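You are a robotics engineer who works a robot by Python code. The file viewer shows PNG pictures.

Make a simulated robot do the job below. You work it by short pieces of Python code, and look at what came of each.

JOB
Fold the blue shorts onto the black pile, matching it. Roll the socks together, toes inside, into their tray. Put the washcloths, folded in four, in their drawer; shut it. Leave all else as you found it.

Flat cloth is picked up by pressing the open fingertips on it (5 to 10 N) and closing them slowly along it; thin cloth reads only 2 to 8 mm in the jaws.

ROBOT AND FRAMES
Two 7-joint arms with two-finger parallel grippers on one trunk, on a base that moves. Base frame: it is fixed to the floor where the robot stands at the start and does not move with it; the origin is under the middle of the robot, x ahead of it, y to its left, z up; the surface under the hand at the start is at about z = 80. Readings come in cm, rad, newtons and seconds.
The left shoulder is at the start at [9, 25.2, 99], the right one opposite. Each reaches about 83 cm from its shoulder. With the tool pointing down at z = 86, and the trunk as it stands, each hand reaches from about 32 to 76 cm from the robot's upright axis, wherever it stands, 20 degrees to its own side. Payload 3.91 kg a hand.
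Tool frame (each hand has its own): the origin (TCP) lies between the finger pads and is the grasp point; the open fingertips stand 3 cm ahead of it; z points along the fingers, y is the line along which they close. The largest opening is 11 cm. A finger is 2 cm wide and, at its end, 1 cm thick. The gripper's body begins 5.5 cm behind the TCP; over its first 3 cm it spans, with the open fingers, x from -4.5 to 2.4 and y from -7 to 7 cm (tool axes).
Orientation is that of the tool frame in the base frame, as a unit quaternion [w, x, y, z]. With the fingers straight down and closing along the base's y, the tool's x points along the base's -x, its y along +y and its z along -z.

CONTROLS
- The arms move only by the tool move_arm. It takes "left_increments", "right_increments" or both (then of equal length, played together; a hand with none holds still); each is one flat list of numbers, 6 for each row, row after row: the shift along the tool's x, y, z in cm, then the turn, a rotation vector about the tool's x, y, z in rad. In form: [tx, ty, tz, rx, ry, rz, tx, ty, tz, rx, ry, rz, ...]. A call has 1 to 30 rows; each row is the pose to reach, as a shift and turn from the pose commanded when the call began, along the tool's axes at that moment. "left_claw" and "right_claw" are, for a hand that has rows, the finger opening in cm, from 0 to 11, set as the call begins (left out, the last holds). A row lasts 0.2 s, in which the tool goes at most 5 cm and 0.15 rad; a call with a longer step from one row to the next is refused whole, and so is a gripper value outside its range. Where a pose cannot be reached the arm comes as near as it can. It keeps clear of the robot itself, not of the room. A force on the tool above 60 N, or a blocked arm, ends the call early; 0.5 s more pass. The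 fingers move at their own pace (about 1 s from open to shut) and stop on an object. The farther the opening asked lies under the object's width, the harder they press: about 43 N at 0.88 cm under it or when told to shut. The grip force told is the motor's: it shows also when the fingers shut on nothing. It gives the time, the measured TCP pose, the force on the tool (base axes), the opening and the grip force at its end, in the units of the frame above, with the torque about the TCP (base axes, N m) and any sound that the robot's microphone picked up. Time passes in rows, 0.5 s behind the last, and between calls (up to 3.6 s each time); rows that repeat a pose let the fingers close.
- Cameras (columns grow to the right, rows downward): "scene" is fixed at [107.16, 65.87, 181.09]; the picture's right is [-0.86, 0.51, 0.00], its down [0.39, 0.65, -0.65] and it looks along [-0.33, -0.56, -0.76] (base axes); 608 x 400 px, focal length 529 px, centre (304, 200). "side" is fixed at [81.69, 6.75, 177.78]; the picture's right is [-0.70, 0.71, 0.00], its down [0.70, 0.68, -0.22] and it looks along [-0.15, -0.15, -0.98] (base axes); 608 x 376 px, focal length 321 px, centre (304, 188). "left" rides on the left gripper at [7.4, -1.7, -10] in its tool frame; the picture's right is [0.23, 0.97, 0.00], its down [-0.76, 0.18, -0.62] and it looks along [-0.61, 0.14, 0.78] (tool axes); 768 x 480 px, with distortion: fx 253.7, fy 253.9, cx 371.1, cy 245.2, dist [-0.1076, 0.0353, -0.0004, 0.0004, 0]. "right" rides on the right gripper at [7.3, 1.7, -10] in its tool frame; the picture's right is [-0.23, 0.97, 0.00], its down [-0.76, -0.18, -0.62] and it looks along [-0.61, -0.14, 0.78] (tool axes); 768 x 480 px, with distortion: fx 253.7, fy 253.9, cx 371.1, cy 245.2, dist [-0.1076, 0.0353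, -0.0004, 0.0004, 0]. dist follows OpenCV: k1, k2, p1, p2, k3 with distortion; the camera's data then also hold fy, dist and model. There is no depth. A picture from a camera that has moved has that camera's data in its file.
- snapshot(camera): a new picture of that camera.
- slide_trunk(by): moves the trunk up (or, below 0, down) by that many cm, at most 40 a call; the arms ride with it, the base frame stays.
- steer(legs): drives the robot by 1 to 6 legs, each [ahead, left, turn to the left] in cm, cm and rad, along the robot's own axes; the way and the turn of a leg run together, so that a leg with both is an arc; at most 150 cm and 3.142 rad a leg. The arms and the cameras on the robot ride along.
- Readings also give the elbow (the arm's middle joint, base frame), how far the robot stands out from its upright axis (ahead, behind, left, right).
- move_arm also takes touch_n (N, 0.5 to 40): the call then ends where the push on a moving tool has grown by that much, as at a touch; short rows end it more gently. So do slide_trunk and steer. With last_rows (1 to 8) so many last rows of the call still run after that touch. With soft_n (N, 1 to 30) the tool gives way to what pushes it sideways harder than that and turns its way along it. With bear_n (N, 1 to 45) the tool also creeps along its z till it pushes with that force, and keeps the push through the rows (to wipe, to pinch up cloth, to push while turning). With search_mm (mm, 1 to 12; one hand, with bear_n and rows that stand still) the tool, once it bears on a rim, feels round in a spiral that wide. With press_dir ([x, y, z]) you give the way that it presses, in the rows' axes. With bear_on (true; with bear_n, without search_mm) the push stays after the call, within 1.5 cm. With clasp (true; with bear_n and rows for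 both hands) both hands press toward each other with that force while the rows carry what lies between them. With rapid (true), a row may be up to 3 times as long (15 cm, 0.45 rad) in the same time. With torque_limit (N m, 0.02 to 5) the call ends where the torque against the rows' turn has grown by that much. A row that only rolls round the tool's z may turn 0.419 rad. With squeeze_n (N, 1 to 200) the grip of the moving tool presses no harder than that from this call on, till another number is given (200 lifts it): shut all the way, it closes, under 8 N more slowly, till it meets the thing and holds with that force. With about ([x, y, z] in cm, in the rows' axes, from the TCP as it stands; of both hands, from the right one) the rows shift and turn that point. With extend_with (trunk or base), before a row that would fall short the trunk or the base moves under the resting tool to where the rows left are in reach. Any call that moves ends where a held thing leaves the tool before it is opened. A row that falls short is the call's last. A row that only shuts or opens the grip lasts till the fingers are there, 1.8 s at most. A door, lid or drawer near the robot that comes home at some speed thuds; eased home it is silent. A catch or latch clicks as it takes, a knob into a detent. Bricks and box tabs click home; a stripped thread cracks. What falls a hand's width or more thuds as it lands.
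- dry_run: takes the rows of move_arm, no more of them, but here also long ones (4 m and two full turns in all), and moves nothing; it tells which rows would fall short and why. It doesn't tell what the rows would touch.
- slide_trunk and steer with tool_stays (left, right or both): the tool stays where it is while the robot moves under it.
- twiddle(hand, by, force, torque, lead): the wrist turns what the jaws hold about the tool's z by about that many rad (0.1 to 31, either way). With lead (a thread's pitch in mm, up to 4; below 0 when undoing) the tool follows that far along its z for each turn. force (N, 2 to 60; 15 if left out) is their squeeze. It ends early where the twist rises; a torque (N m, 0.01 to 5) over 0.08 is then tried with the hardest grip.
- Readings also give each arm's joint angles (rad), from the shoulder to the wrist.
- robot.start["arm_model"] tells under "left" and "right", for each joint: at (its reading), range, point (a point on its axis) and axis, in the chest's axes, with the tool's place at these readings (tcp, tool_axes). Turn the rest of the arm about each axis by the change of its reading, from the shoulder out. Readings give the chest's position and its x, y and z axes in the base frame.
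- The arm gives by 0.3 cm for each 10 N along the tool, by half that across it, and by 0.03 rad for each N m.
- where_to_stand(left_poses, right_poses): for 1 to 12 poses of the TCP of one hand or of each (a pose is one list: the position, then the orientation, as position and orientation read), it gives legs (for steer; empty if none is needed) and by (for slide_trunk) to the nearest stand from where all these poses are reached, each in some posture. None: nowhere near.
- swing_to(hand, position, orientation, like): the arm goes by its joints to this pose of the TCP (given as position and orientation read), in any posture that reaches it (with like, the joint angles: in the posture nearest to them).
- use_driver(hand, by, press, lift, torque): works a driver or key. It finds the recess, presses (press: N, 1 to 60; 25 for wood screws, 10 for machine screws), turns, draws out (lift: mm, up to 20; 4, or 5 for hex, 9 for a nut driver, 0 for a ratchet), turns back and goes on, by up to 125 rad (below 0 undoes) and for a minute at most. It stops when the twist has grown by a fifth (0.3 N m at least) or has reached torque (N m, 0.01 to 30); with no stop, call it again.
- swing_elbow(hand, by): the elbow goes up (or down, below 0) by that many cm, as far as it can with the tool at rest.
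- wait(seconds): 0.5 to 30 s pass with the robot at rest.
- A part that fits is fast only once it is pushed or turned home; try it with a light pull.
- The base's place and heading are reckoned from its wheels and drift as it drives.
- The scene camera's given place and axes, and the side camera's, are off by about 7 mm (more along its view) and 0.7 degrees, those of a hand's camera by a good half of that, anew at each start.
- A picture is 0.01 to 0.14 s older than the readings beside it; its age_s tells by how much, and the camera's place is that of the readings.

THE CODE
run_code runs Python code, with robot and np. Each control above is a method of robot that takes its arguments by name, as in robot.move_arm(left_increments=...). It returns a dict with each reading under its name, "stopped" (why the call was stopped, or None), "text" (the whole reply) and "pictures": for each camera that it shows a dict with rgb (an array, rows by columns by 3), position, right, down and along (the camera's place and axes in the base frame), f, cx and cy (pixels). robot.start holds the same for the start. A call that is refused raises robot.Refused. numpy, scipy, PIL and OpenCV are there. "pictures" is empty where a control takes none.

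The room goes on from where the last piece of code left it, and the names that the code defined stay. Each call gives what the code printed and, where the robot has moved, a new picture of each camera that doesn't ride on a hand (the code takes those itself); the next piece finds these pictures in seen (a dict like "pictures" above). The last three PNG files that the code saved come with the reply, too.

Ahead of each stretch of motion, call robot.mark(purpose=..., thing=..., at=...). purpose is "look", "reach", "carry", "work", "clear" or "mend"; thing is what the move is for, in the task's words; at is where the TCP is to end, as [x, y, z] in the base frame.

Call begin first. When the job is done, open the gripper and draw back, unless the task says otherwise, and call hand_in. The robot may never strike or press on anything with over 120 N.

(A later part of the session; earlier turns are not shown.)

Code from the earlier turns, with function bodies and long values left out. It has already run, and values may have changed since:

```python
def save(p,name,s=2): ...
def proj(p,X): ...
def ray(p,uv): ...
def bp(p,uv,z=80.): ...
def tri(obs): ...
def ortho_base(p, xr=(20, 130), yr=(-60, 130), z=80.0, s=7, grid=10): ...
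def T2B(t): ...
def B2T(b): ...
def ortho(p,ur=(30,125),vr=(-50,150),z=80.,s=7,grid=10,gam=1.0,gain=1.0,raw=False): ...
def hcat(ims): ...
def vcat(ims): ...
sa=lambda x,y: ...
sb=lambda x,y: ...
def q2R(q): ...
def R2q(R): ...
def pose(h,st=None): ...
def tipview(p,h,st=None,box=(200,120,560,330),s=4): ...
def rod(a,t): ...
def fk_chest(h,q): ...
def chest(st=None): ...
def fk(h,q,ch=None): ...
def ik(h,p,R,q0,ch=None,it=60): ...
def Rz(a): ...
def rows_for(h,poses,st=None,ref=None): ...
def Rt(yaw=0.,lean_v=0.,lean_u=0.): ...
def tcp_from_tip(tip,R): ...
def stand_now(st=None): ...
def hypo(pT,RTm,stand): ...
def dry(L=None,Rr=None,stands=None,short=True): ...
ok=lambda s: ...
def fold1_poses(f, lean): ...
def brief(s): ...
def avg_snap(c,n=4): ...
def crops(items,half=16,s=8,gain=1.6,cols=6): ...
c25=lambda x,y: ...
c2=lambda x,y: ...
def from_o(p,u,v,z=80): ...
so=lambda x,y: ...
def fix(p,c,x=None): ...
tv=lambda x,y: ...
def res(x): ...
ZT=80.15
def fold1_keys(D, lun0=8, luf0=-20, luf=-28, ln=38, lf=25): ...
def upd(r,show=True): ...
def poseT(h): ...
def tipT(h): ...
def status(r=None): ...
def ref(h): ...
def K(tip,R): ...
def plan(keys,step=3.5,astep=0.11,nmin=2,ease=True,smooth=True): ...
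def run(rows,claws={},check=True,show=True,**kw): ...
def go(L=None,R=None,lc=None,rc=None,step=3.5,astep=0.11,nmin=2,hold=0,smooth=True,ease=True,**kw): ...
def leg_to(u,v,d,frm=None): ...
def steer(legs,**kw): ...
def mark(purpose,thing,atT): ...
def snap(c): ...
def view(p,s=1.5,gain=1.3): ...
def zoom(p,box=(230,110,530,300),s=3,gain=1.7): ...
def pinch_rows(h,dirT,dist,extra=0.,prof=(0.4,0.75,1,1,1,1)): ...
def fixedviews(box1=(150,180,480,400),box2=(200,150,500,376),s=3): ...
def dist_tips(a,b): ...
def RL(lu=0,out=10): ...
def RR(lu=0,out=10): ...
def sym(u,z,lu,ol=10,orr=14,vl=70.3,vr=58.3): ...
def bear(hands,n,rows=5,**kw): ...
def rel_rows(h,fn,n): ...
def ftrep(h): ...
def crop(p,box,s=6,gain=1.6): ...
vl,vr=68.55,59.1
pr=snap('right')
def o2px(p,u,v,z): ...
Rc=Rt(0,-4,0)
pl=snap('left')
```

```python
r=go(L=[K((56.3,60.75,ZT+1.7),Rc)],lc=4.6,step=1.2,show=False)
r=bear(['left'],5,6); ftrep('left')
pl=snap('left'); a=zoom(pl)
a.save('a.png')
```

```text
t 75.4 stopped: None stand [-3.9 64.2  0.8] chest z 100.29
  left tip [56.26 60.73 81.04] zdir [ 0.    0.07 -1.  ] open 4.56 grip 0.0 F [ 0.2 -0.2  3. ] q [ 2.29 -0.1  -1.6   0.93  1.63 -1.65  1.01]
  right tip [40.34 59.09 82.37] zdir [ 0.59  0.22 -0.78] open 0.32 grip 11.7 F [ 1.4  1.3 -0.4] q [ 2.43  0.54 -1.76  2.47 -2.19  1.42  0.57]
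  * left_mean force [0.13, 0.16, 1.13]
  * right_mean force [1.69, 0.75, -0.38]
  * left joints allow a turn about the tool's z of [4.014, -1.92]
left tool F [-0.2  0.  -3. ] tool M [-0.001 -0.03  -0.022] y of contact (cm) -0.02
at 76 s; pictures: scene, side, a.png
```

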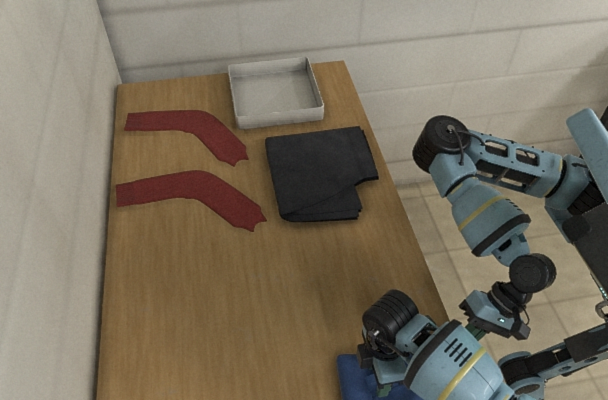

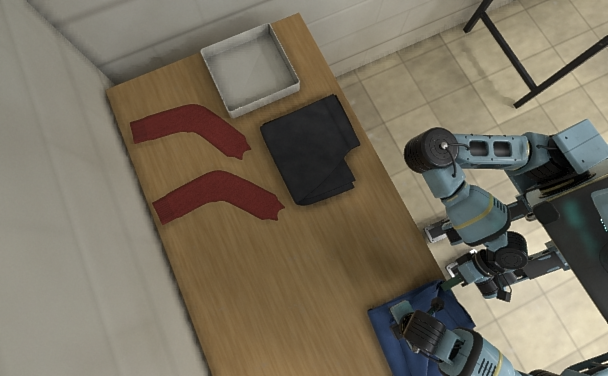

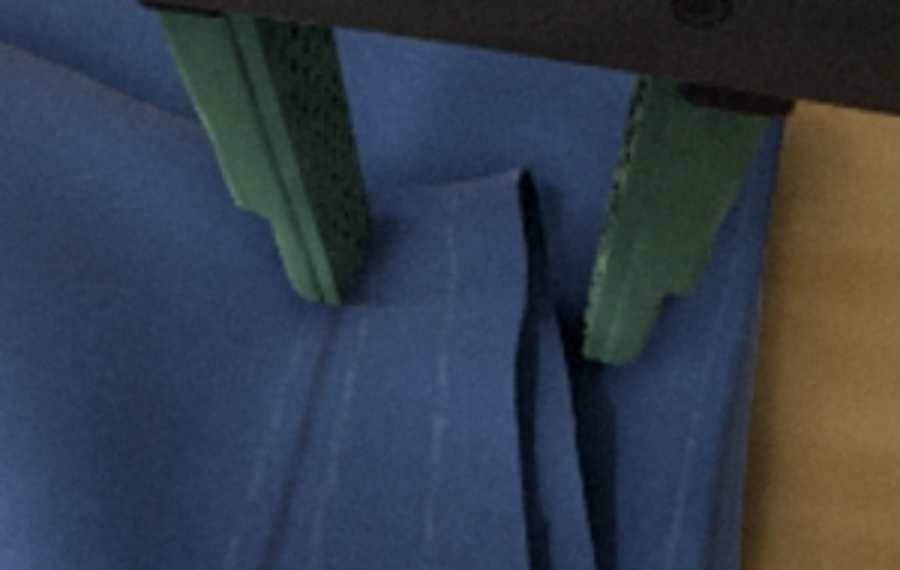

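```python
mark('mend','blue shorts',tipT('left')+[0,-1.9,3])
pf=tuple(np.clip(np.arange(1,14)/10,0,1))
r=robot.move_arm(left_increments=pinch_rows('left',(0,-1,0),1.85,0,pf),left_claw=0,bear_n=3.5,squeeze_n=14); upd(r)
pl=snap('left'); pr=snap('right'); hcat([zoom(pl),view(pr,1.2)]).save('a.png')
```

```text
t 78.7 stopped: None stand [-3.9 64.2  0.8] chest z 100.29
  left tip [56.24 58.99 81.01] zdir [ 0.    0.08 -1.  ] open 0.99 grip 15.9 F [-0.3  0.8  3.6] q [ 2.29 -0.16 -1.59  0.85  1.62 -1.66  1.  ]
  right tip [40.33 59.09 82.37] zdir [ 0.59  0.22 -0.78] open 0.32 grip 11.4 F [ 1.2  1.2 -0.4] q [ 2.43  0.54 -1.76  2.47 -2.19  1.42  0.57]
  * left_mean force [0.34, 1.35, 3.93]
  * right_mean force [1.51, 0.69, -0.39]
  * left joints allow a turn about the tool's z of [3.84, -1.92]
at 79 s; pictures: scene, side, a.png
```

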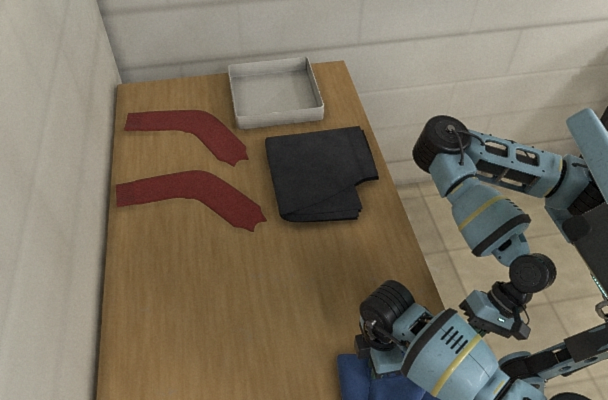

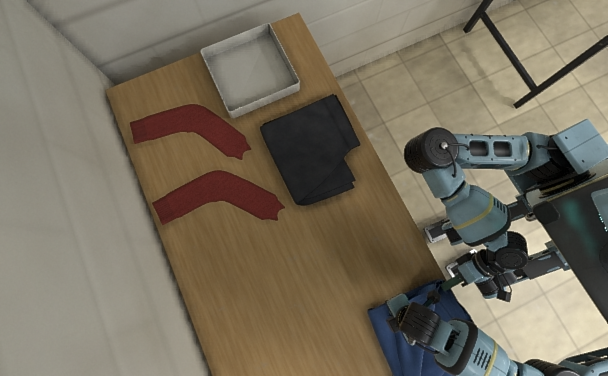

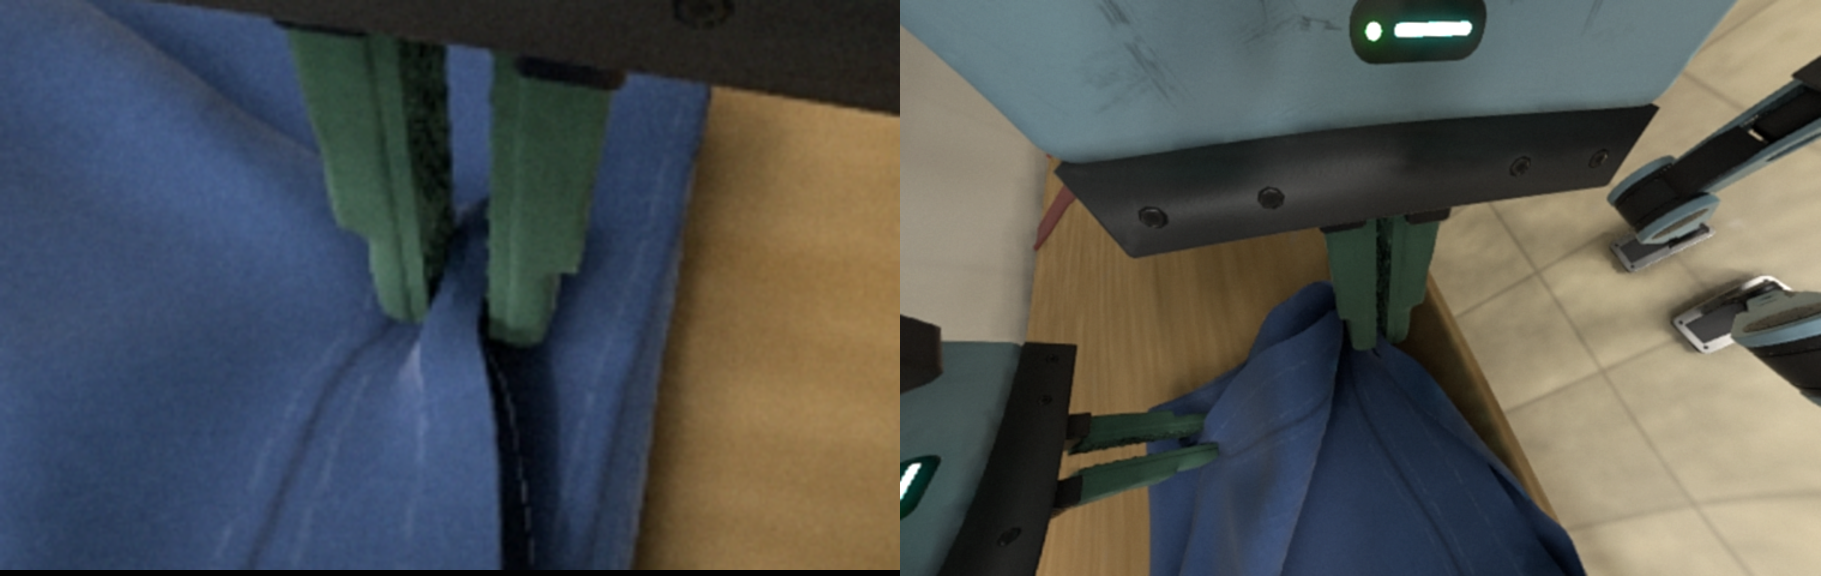

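```python
mark('mend','blue shorts',(40,72.7,ZT+5))
Lk=[K((54.5,61.5,ZT+6),Rt(12,2,-4)),K((47.5,68,ZT+9),Rt(45,8,-16)),K((43,72,ZT+5),Rt(72,8,-32)),K((41.8,72.7,ZT+2.6),Rt(80,8,-38))]
Rk=[K((37.6,58,ZT+4.6),RR(-20,16)),K((39,52,ZT+11),RR(-8,14)),K((46,48,ZT+14),RR(0,10)),K((52,48,ZT+14),RR(0,10))]
print(brief(dry(L=Lk,Rr=Rk)))
r=go(R=[K((40.1,vr,ZT+2.9),RR(-33,16))],rc=3.5,nmin=2,hold=1,show=False)
r=go(L=Lk,R=Rk,step=2.6,astep=0.11)
pl=snap('left'); pr=snap('right'); hcat([view(pl,1.2),view(pr,1.2)]).save('a.png')
sc=fix(avg_snap('scene'),'scene'); sd=fix(avg_snap('side'),'side')
hcat([ortho(p,ur=(32,72),vr=(50,90),z=ZT+1.5,s=22,grid=2,gain=1.5) for p in (sd,sc)]).save('c.png')
```

```text
ok
t 83.7 stopped: None stand [-3.9 64.2  0.8] chest z 100.33
  left tip [41.85 72.65 82.57] zdir [ 0.61 -0.11 -0.79] open 0.31 grip 18.7 F [0.4 0.1 0. ] q [ 1.81  0.51 -1.18  2.44  0.78 -1.92  3.  ]
  right tip [52.   47.91 94.06] zdir [-0.    0.18 -0.98] open 3.52 grip 0.1 F [-0.1  0.3 -0.2] q [ 2.54  0.66 -1.56  1.57 -1.2   1.64 -0.6 ]
  * left joints allow a turn about the tool's z of [6.283, 0.0]
  * right joints allow a turn about the tool's z of [3.665, -2.443]
at 84 s; pictures: scene, side, a.png, c.png
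```

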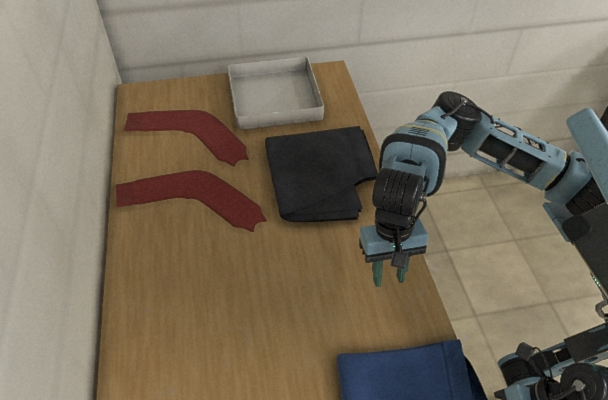

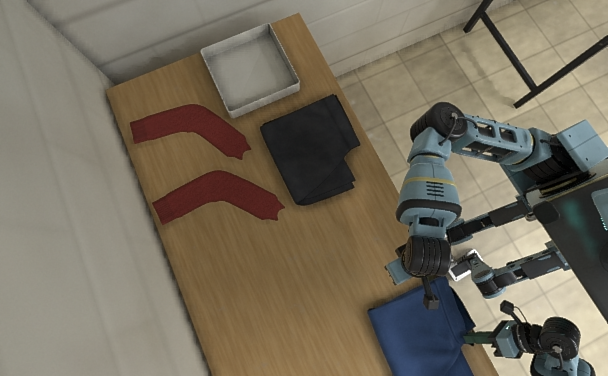

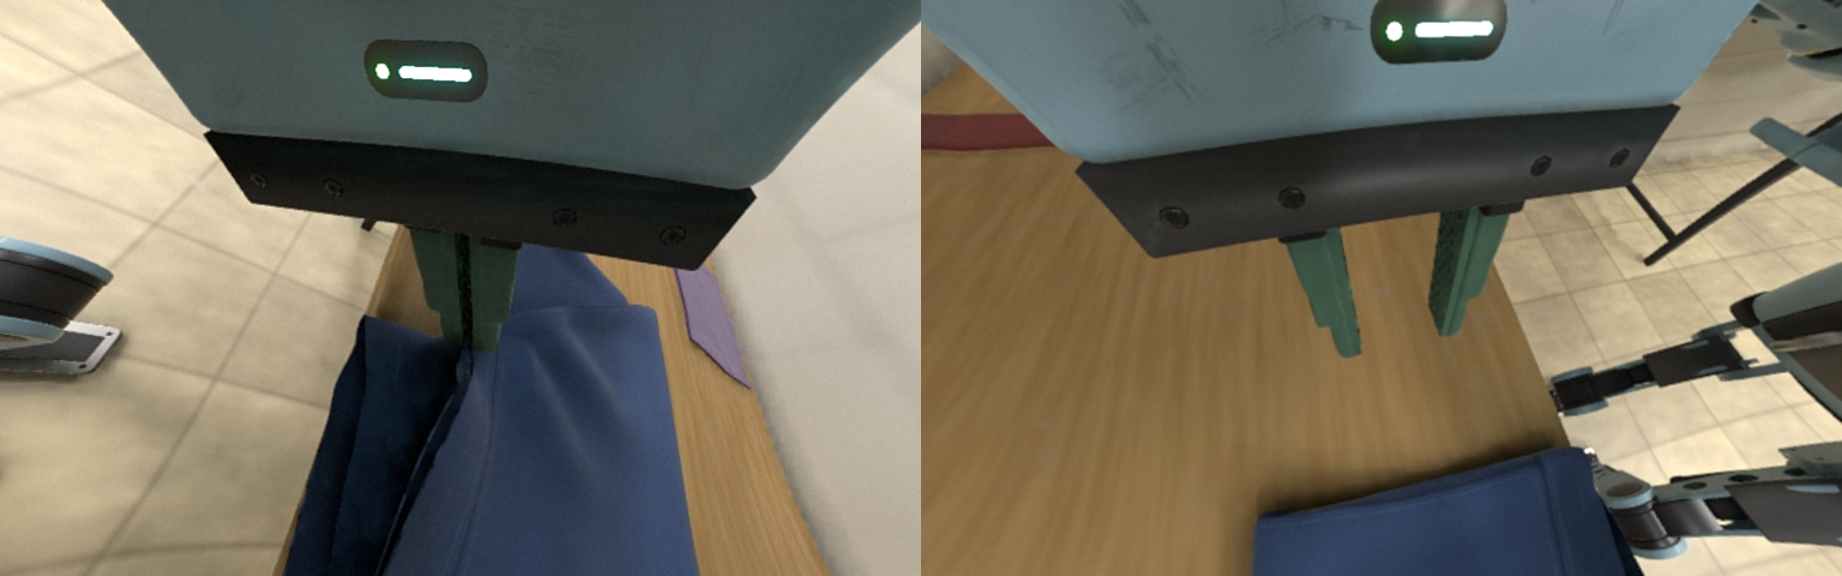

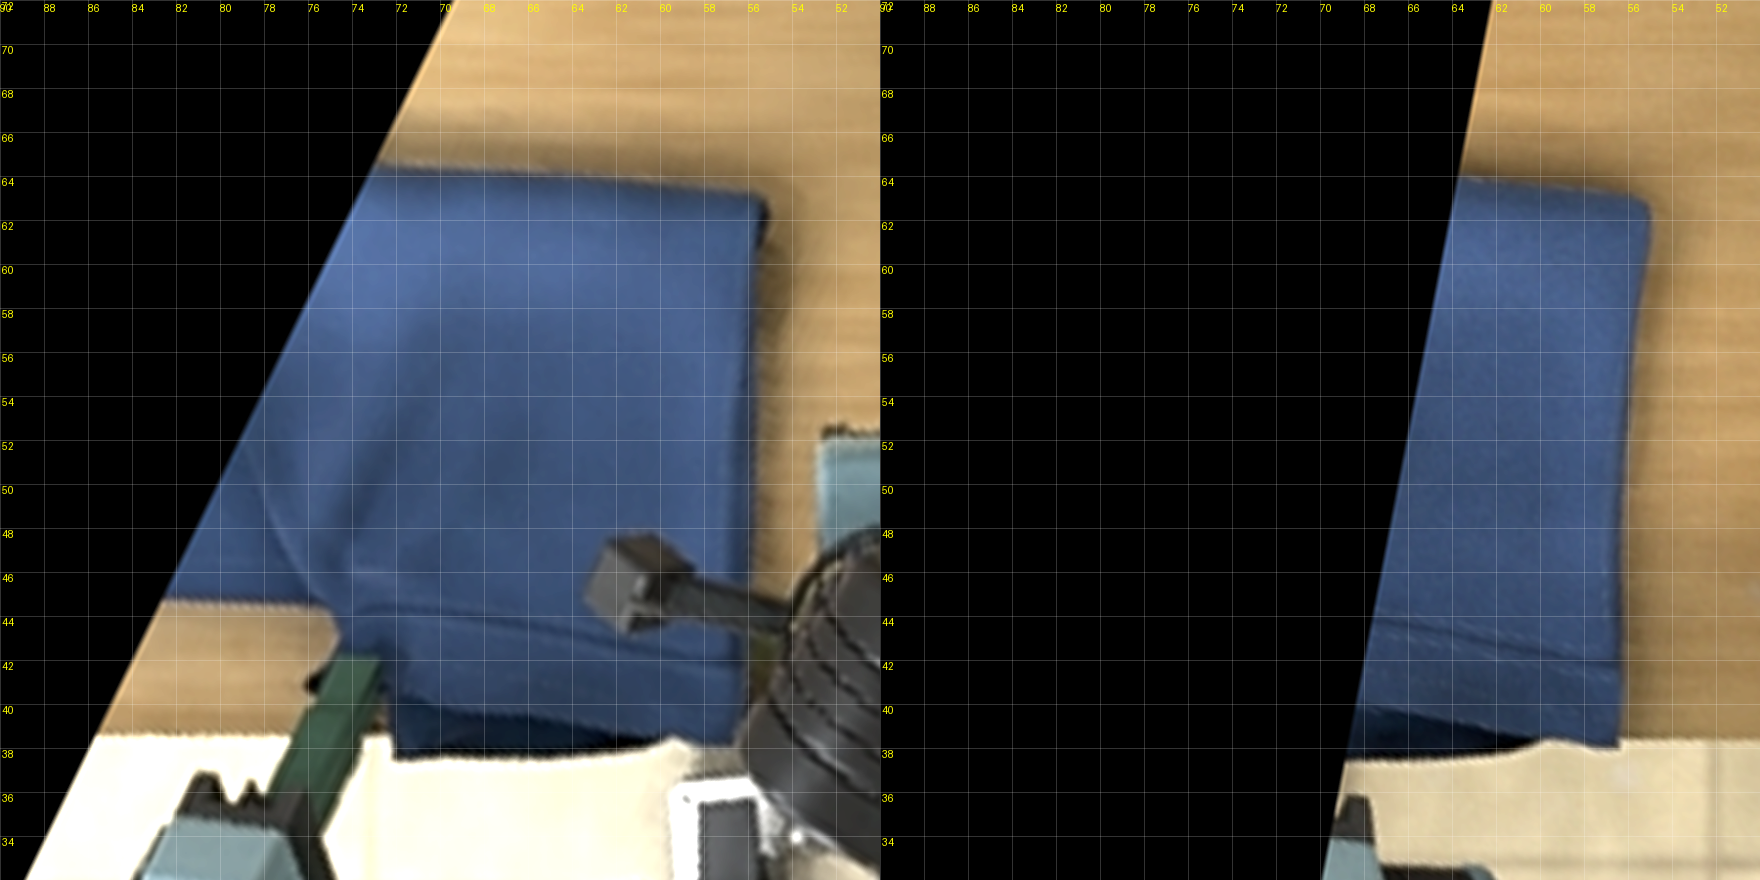

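```python
mark('mend','blue shorts',(38,72.5,ZT+5))
r=go(L=[K((39.6,72.45,ZT+2.4),Rt(74,8,-30))],step=0.9,astep=0.06)
sd=fix(avg_snap('side'),'side'); a=ortho(sd,ur=(32,72),vr=(50,90),z=ZT+1.5,s=22,grid=2,gain=1.5)
pl=snap('left'); hcat([a,view(pl,1.2)]).save('a.png')
```

```text
t 85.3 stopped: None stand [-3.9 64.2  0.8] chest z 100.33
  left tip [39.7  72.43 82.41] zdir [ 0.5  -0.12 -0.86] open 0.31 grip 18.4 F [ 0.7  0.1 -0.2] q [ 1.82  0.49 -1.13  2.43  0.95 -1.94  2.94]
  right tip [51.98 47.94 94.09] zdir [ 0.    0.18 -0.98] open 3.52 grip 0.0 F [ 0.1  0.4 -0.2] q [ 2.54  0.66 -1.56  1.57 -1.2   1.64 -0.6 ]
  * left joints allow a turn about the tool's z of [6.283, 0.0]
at 85 s; pictures: scene, side, a.png
```

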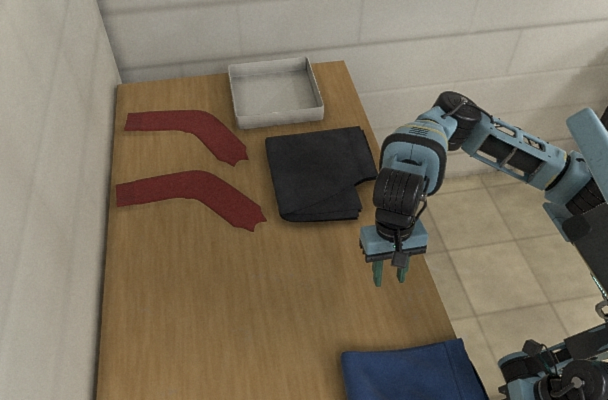

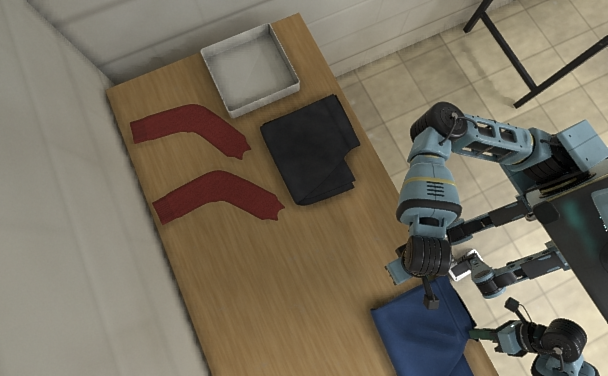

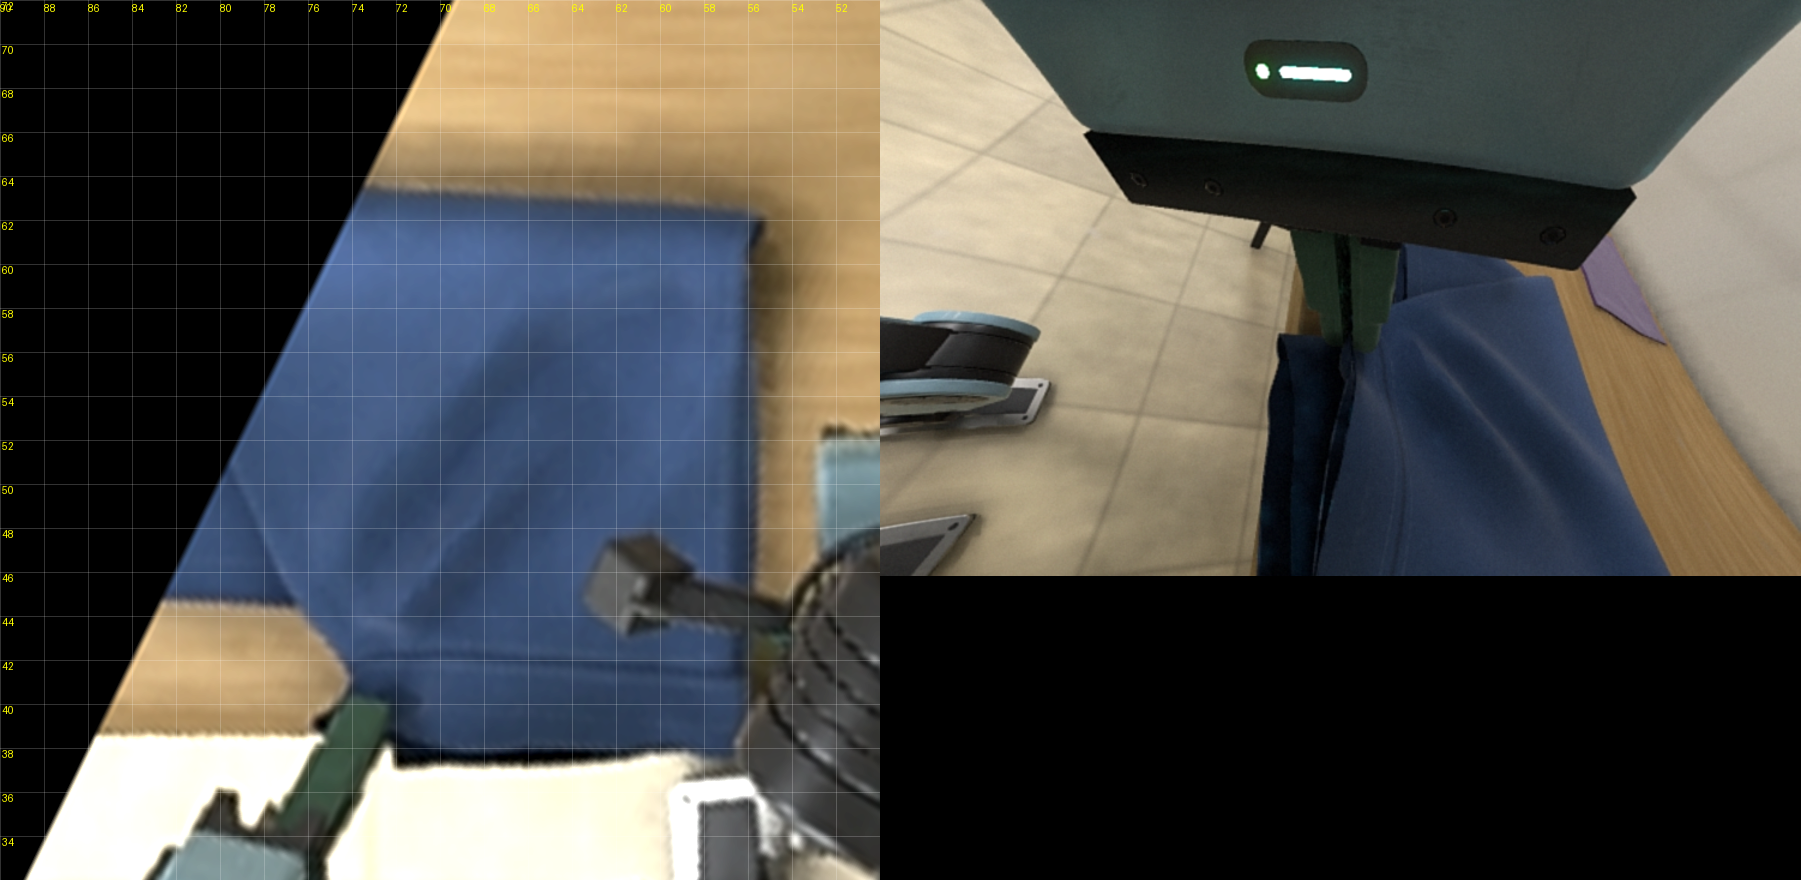

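```python
mark('clear','blue shorts',(38,74,ZT+12))
r=go(L=[K((39.3,72.45,ZT+2.9),Rt(74,8,-28))],lc=3.5,nmin=2,hold=1,show=False)
RLc=Rt(90,13,5); RRc=Rt(-90,-13,5)
Lk=[K((37.0,73,ZT+4.6),Rt(72,8,-16)),K((41,76,ZT+11),Rt(74,10,-8)),K((60.5,79.5,ZT+8),RLc)]
Rk=[K((53,49,ZT+14),RR(0,10)),K((56,52,ZT+13),RR(2,11)),K((60.5,59.5,ZT+8),RRc)]
print(brief(dry(L=Lk+[K((61.5,78.7,ZT+.5),RLc)],Rr=Rk+[K((60.8,60.5,ZT+.5),RRc)])))
mark('reach','blue shorts',(60.5,59.5,ZT+11))
r=go(L=Lk,R=Rk,lc=5.3,rc=5.3,step=3.5)
pl=snap('left'); pr=snap('right'); hcat([view(pl,1.2),view(pr,1.2)]).save('a.png')
hcat([ortho(p,ur=(32,72),vr=(50,90),z=ZT+1.5,s=22,grid=2,gain=1.6) for p in (pl,pr)]).save('c.png')
```

```text
ok
t 89.4 stopped: None stand [-3.9 64.2  0.8] chest z 100.34
  left tip [60.57 79.43 87.91] zdir [-0.09 -0.23 -0.97] open 5.3 grip 0.0 F [-0.2 -0.1 -0.1] q [ 2.24  0.36 -1.27  1.    1.68 -1.79  2.22]
  right tip [60.46 59.5  88.11] zdir [-0.09  0.22 -0.97] open 5.32 grip 0.2 F [0.1 0.7 0.1] q [ 2.38  0.2  -1.58  0.92 -1.22  1.61 -0.8 ]
  * left joints allow a turn about the tool's z of [5.236, -0.698]
  * right joints allow a turn about the tool's z of [4.014, -2.094]
at 89 s; pictures: scene, side, a.png, c.png
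```

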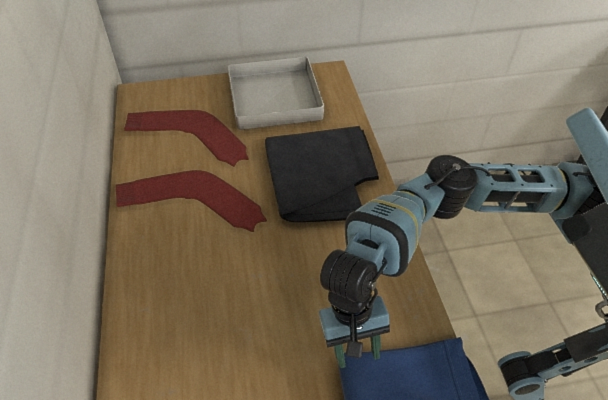

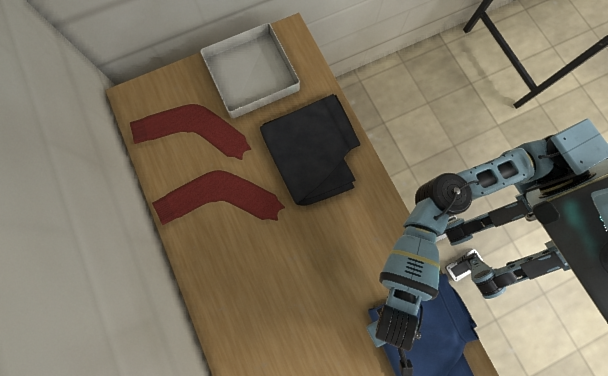

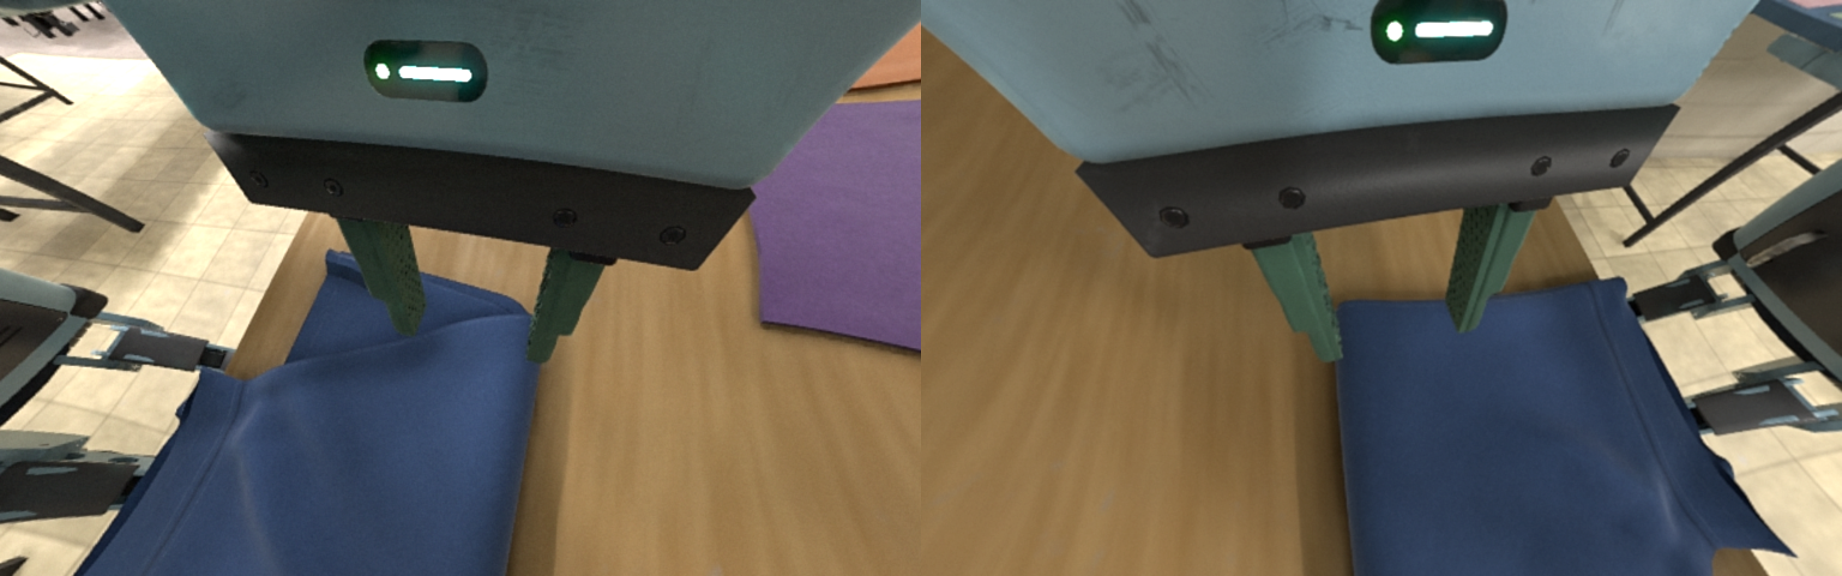

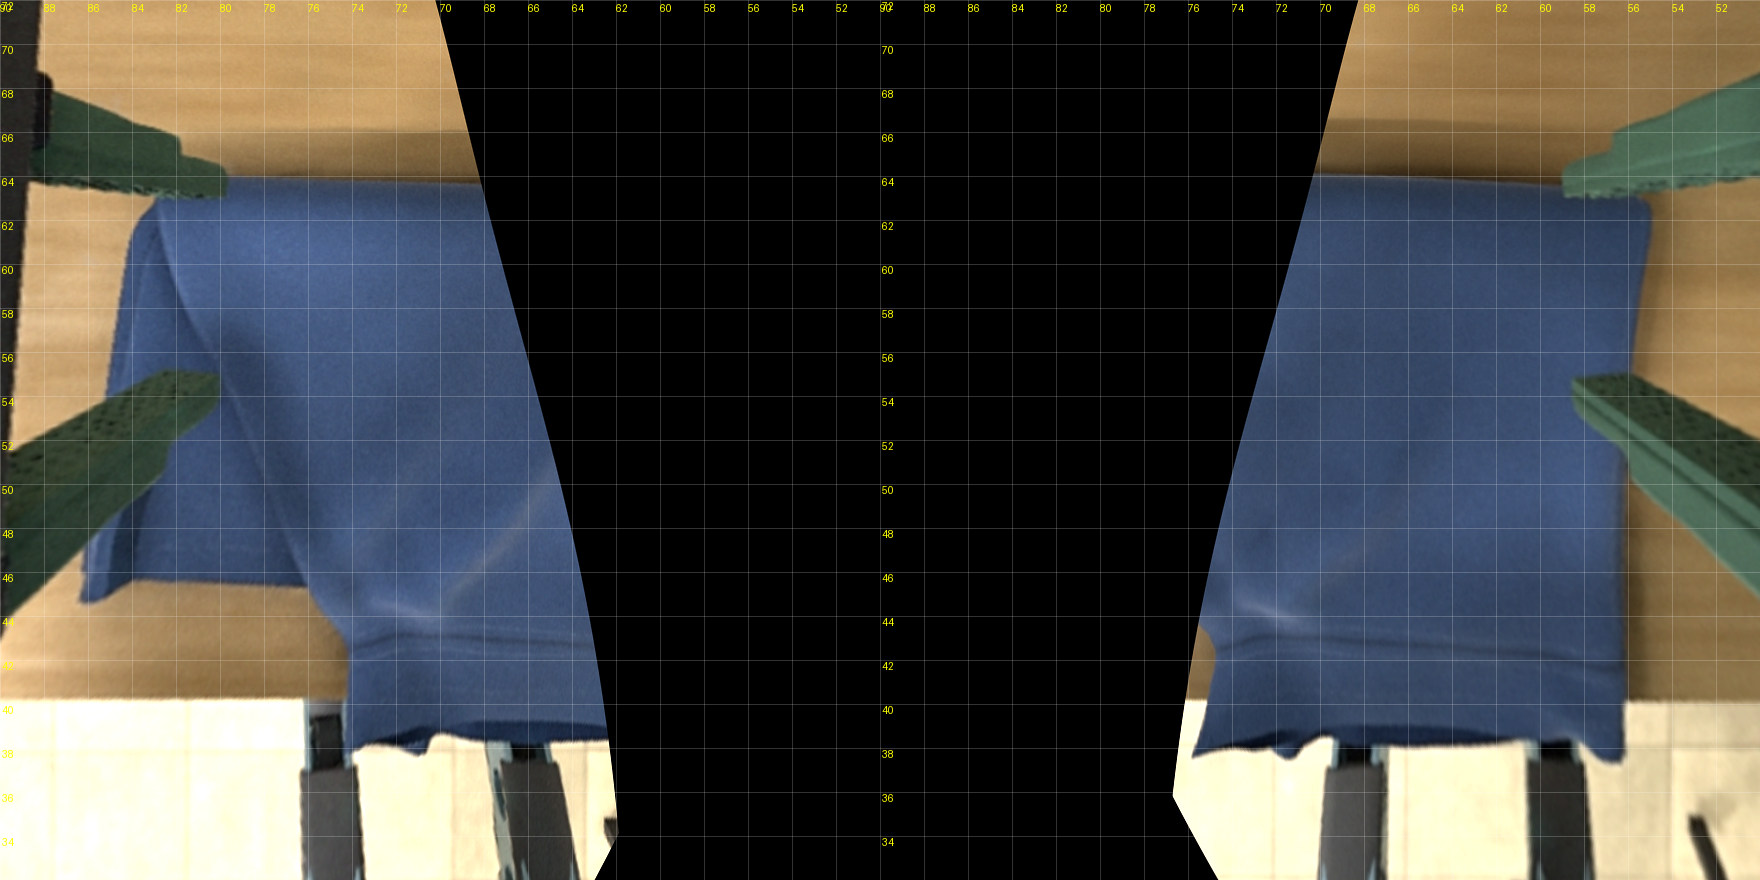

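```python
mark('reach','blue shorts',(61.5,60,ZT+3.6))
r=go(L=[K((61.9,78.9,ZT+3.5),RLc),K((61.9,78.6,ZT+1.2),RLc)],R=[K((61.55,59.8,ZT+3.5),RRc),K((61.55,60.1,ZT+1.4),RRc)],step=2,show=False)
r=bear(['left','right'],6,6); ftrep('left'); ftrep('right')
pl=snap('left'); pr=snap('right'); a=hcat([zoom(pl),zoom(pr)])
pf=tuple(np.clip(np.arange(1,15)/10,0,1))
mark('work','blue shorts',tipT('right')+[-2,0,3])
r=robot.move_arm(left_increments=pinch_rows('left',(-1,0,0),2.0,0,pf),right_increments=pinch_rows('right',(-1,0,0),2.0,0,pf),left_claw=0,right_claw=0,bear_n=6,squeeze_n=18); upd(r)
pl=snap('left'); pr=snap('right'); vcat([a,hcat([zoom(pl),zoom(pr)])]).save('a.png')
```

```text
t 92.2 stopped: None stand [-3.9 64.2  0.8] chest z 100.34
  left tip [61.88 78.39 80.65] zdir [-0.09 -0.23 -0.97] open 5.3 grip 0.0 F [1.1 1.3 5.2] q [ 2.12  0.32 -1.28  0.95  1.6  -1.68  2.17]
  right tip [61.39 60.23 80.87] zdir [-0.09  0.22 -0.97] open 5.32 grip 0.0 F [ 1.4 -0.9  5. ] q [ 2.27  0.17 -1.61  0.89 -1.27  1.51 -0.84]
  * left_mean force [0.85, 0.58, 2.66]
  * right_mean force [0.76, -0.39, 2.45]
  * left joints allow a turn about the tool's z of [5.061, -0.698]
  * right joints allow a turn about the tool's z of [4.014, -2.094]
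left tool F [-0.  -0.6 -5.4] tool M [-0.093 -0.034  0.016] y of contact (cm) 2.07
right tool F [ 0.3  0.9 -5.2] tool M [ 0.141 -0.115 -0.029] y of contact (cm) -3.26
t 95.8 stopped: None stand [-3.9 64.2  0.8] chest z 100.33
  left tip [59.97 78.26 81.06] zdir [-0.08 -0.24 -0.97] open 1.1 grip 17.7 F [ 1.3 -2.1  7.6] q [ 2.1   0.39 -1.27  1.1   1.61 -1.68  2.26]
  right tip [59.47 60.27 81.21] zdir [-0.09  0.23 -0.97] open 1.29 grip 12.6 F [1.4 2.1 6.9] q [ 2.28  0.24 -1.6   1.05 -1.28  1.48 -0.76]
  * left_mean force [1.29, -2.97, 7.41]
  * right_mean force [2.18, 0.87, 7.11]
  * left joints allow a turn about the tool's z of [5.236, -0.698]
  * right joints allow a turn about the tool's z of [3.84, -2.269]
at 96 s; pictures: scene, side, a.png
```

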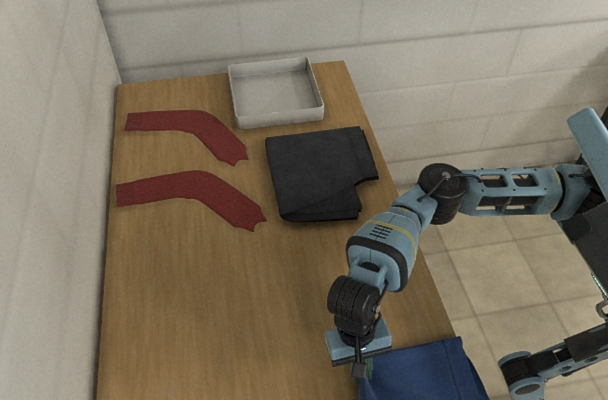

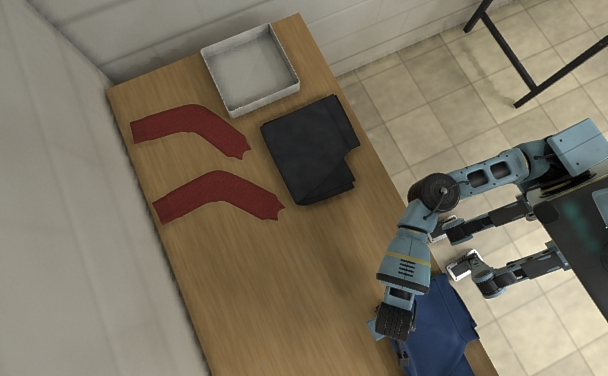

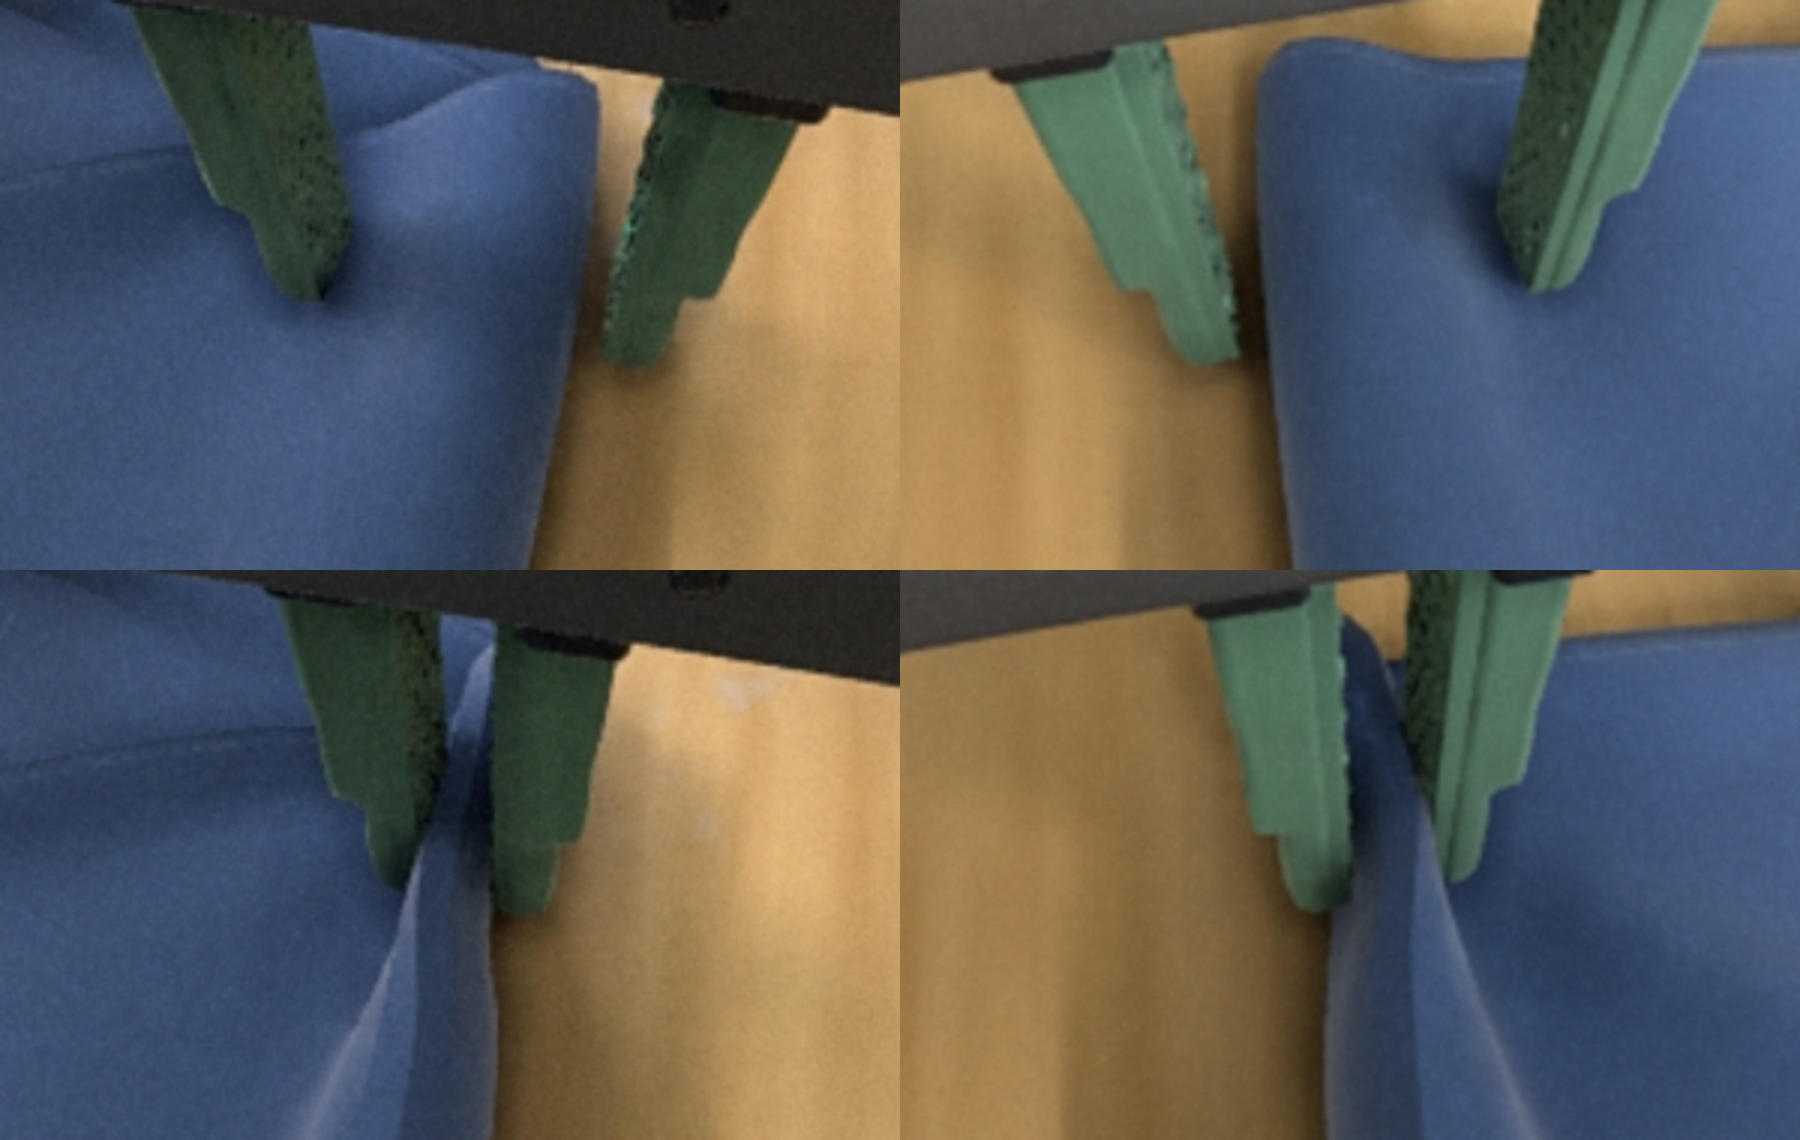

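```python
vl,vr=78.3,60.25
def two(u,z,lu,dv=0,du=(0.25,-0.25),out=13): return K((u+du[0],vl+dv,z),Rt(90,out,lu)),K((u+du[1],vr+dv,z),Rt(-90,-out,lu))
for u0 in (-5,-3,-1):
    ks=[two(46,111,0,-64.3),two(37,109,0,-64.3),two(50,97,0,-64.3),two(63.6,84,2,-64.3),two(65.5,84,2,-64.3),two(65.5,90,0,-64.3)]
    print(u0,brief(dry(L=[k[0] for k in ks],Rr=[k[1] for k in ks],stands=(u0,0,0))))
ks=[two(58.5,ZT+7,3),two(53.5,ZT+18,0),two(44,111.5,0)]
mark('carry','blue shorts',(44,vr,114.5))
r=go(L=[k[0] for k in ks],R=[k[1] for k in ks],step=2.6)
pl=snap('left'); pr=snap('right'); hcat([view(pl,1.2),view(pr,1.2)]).save('a.png')
fixedviews((300,200,608,400),(330,200,608,376),3).save('b.png')
```

```text
-5 ok
-3 ok
-1 right row 2 (row 2: the arm would meet the robot's body; short by 1.9 cm and 0.0 rad
t 100.2 stopped: None stand [-3.9 64.2  0.8] chest z 100.22
  left tip [ 44.35  78.15 111.1 ] zdir [-0.01 -0.21 -0.98] open 0.95 grip 19.8 F [ 0.3 -0.1 -1.1] q [ 2.7   0.51 -1.24  1.42  2.1  -1.98  2.72]
  right tip [ 43.79  60.44 111.13] zdir [ 0.    0.22 -0.98] open 1.05 grip 15.3 F [ 0.6  0.5 -1.7] q [ 2.78  0.33 -1.35  1.36 -0.99  1.83 -0.31]
  * left joints allow a turn about the tool's z of [5.76, -0.349]
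  * right joints allow a turn about the tool's z of [3.316, -2.793]
at 101 s; pictures: scene, side, a.png, b.png
```

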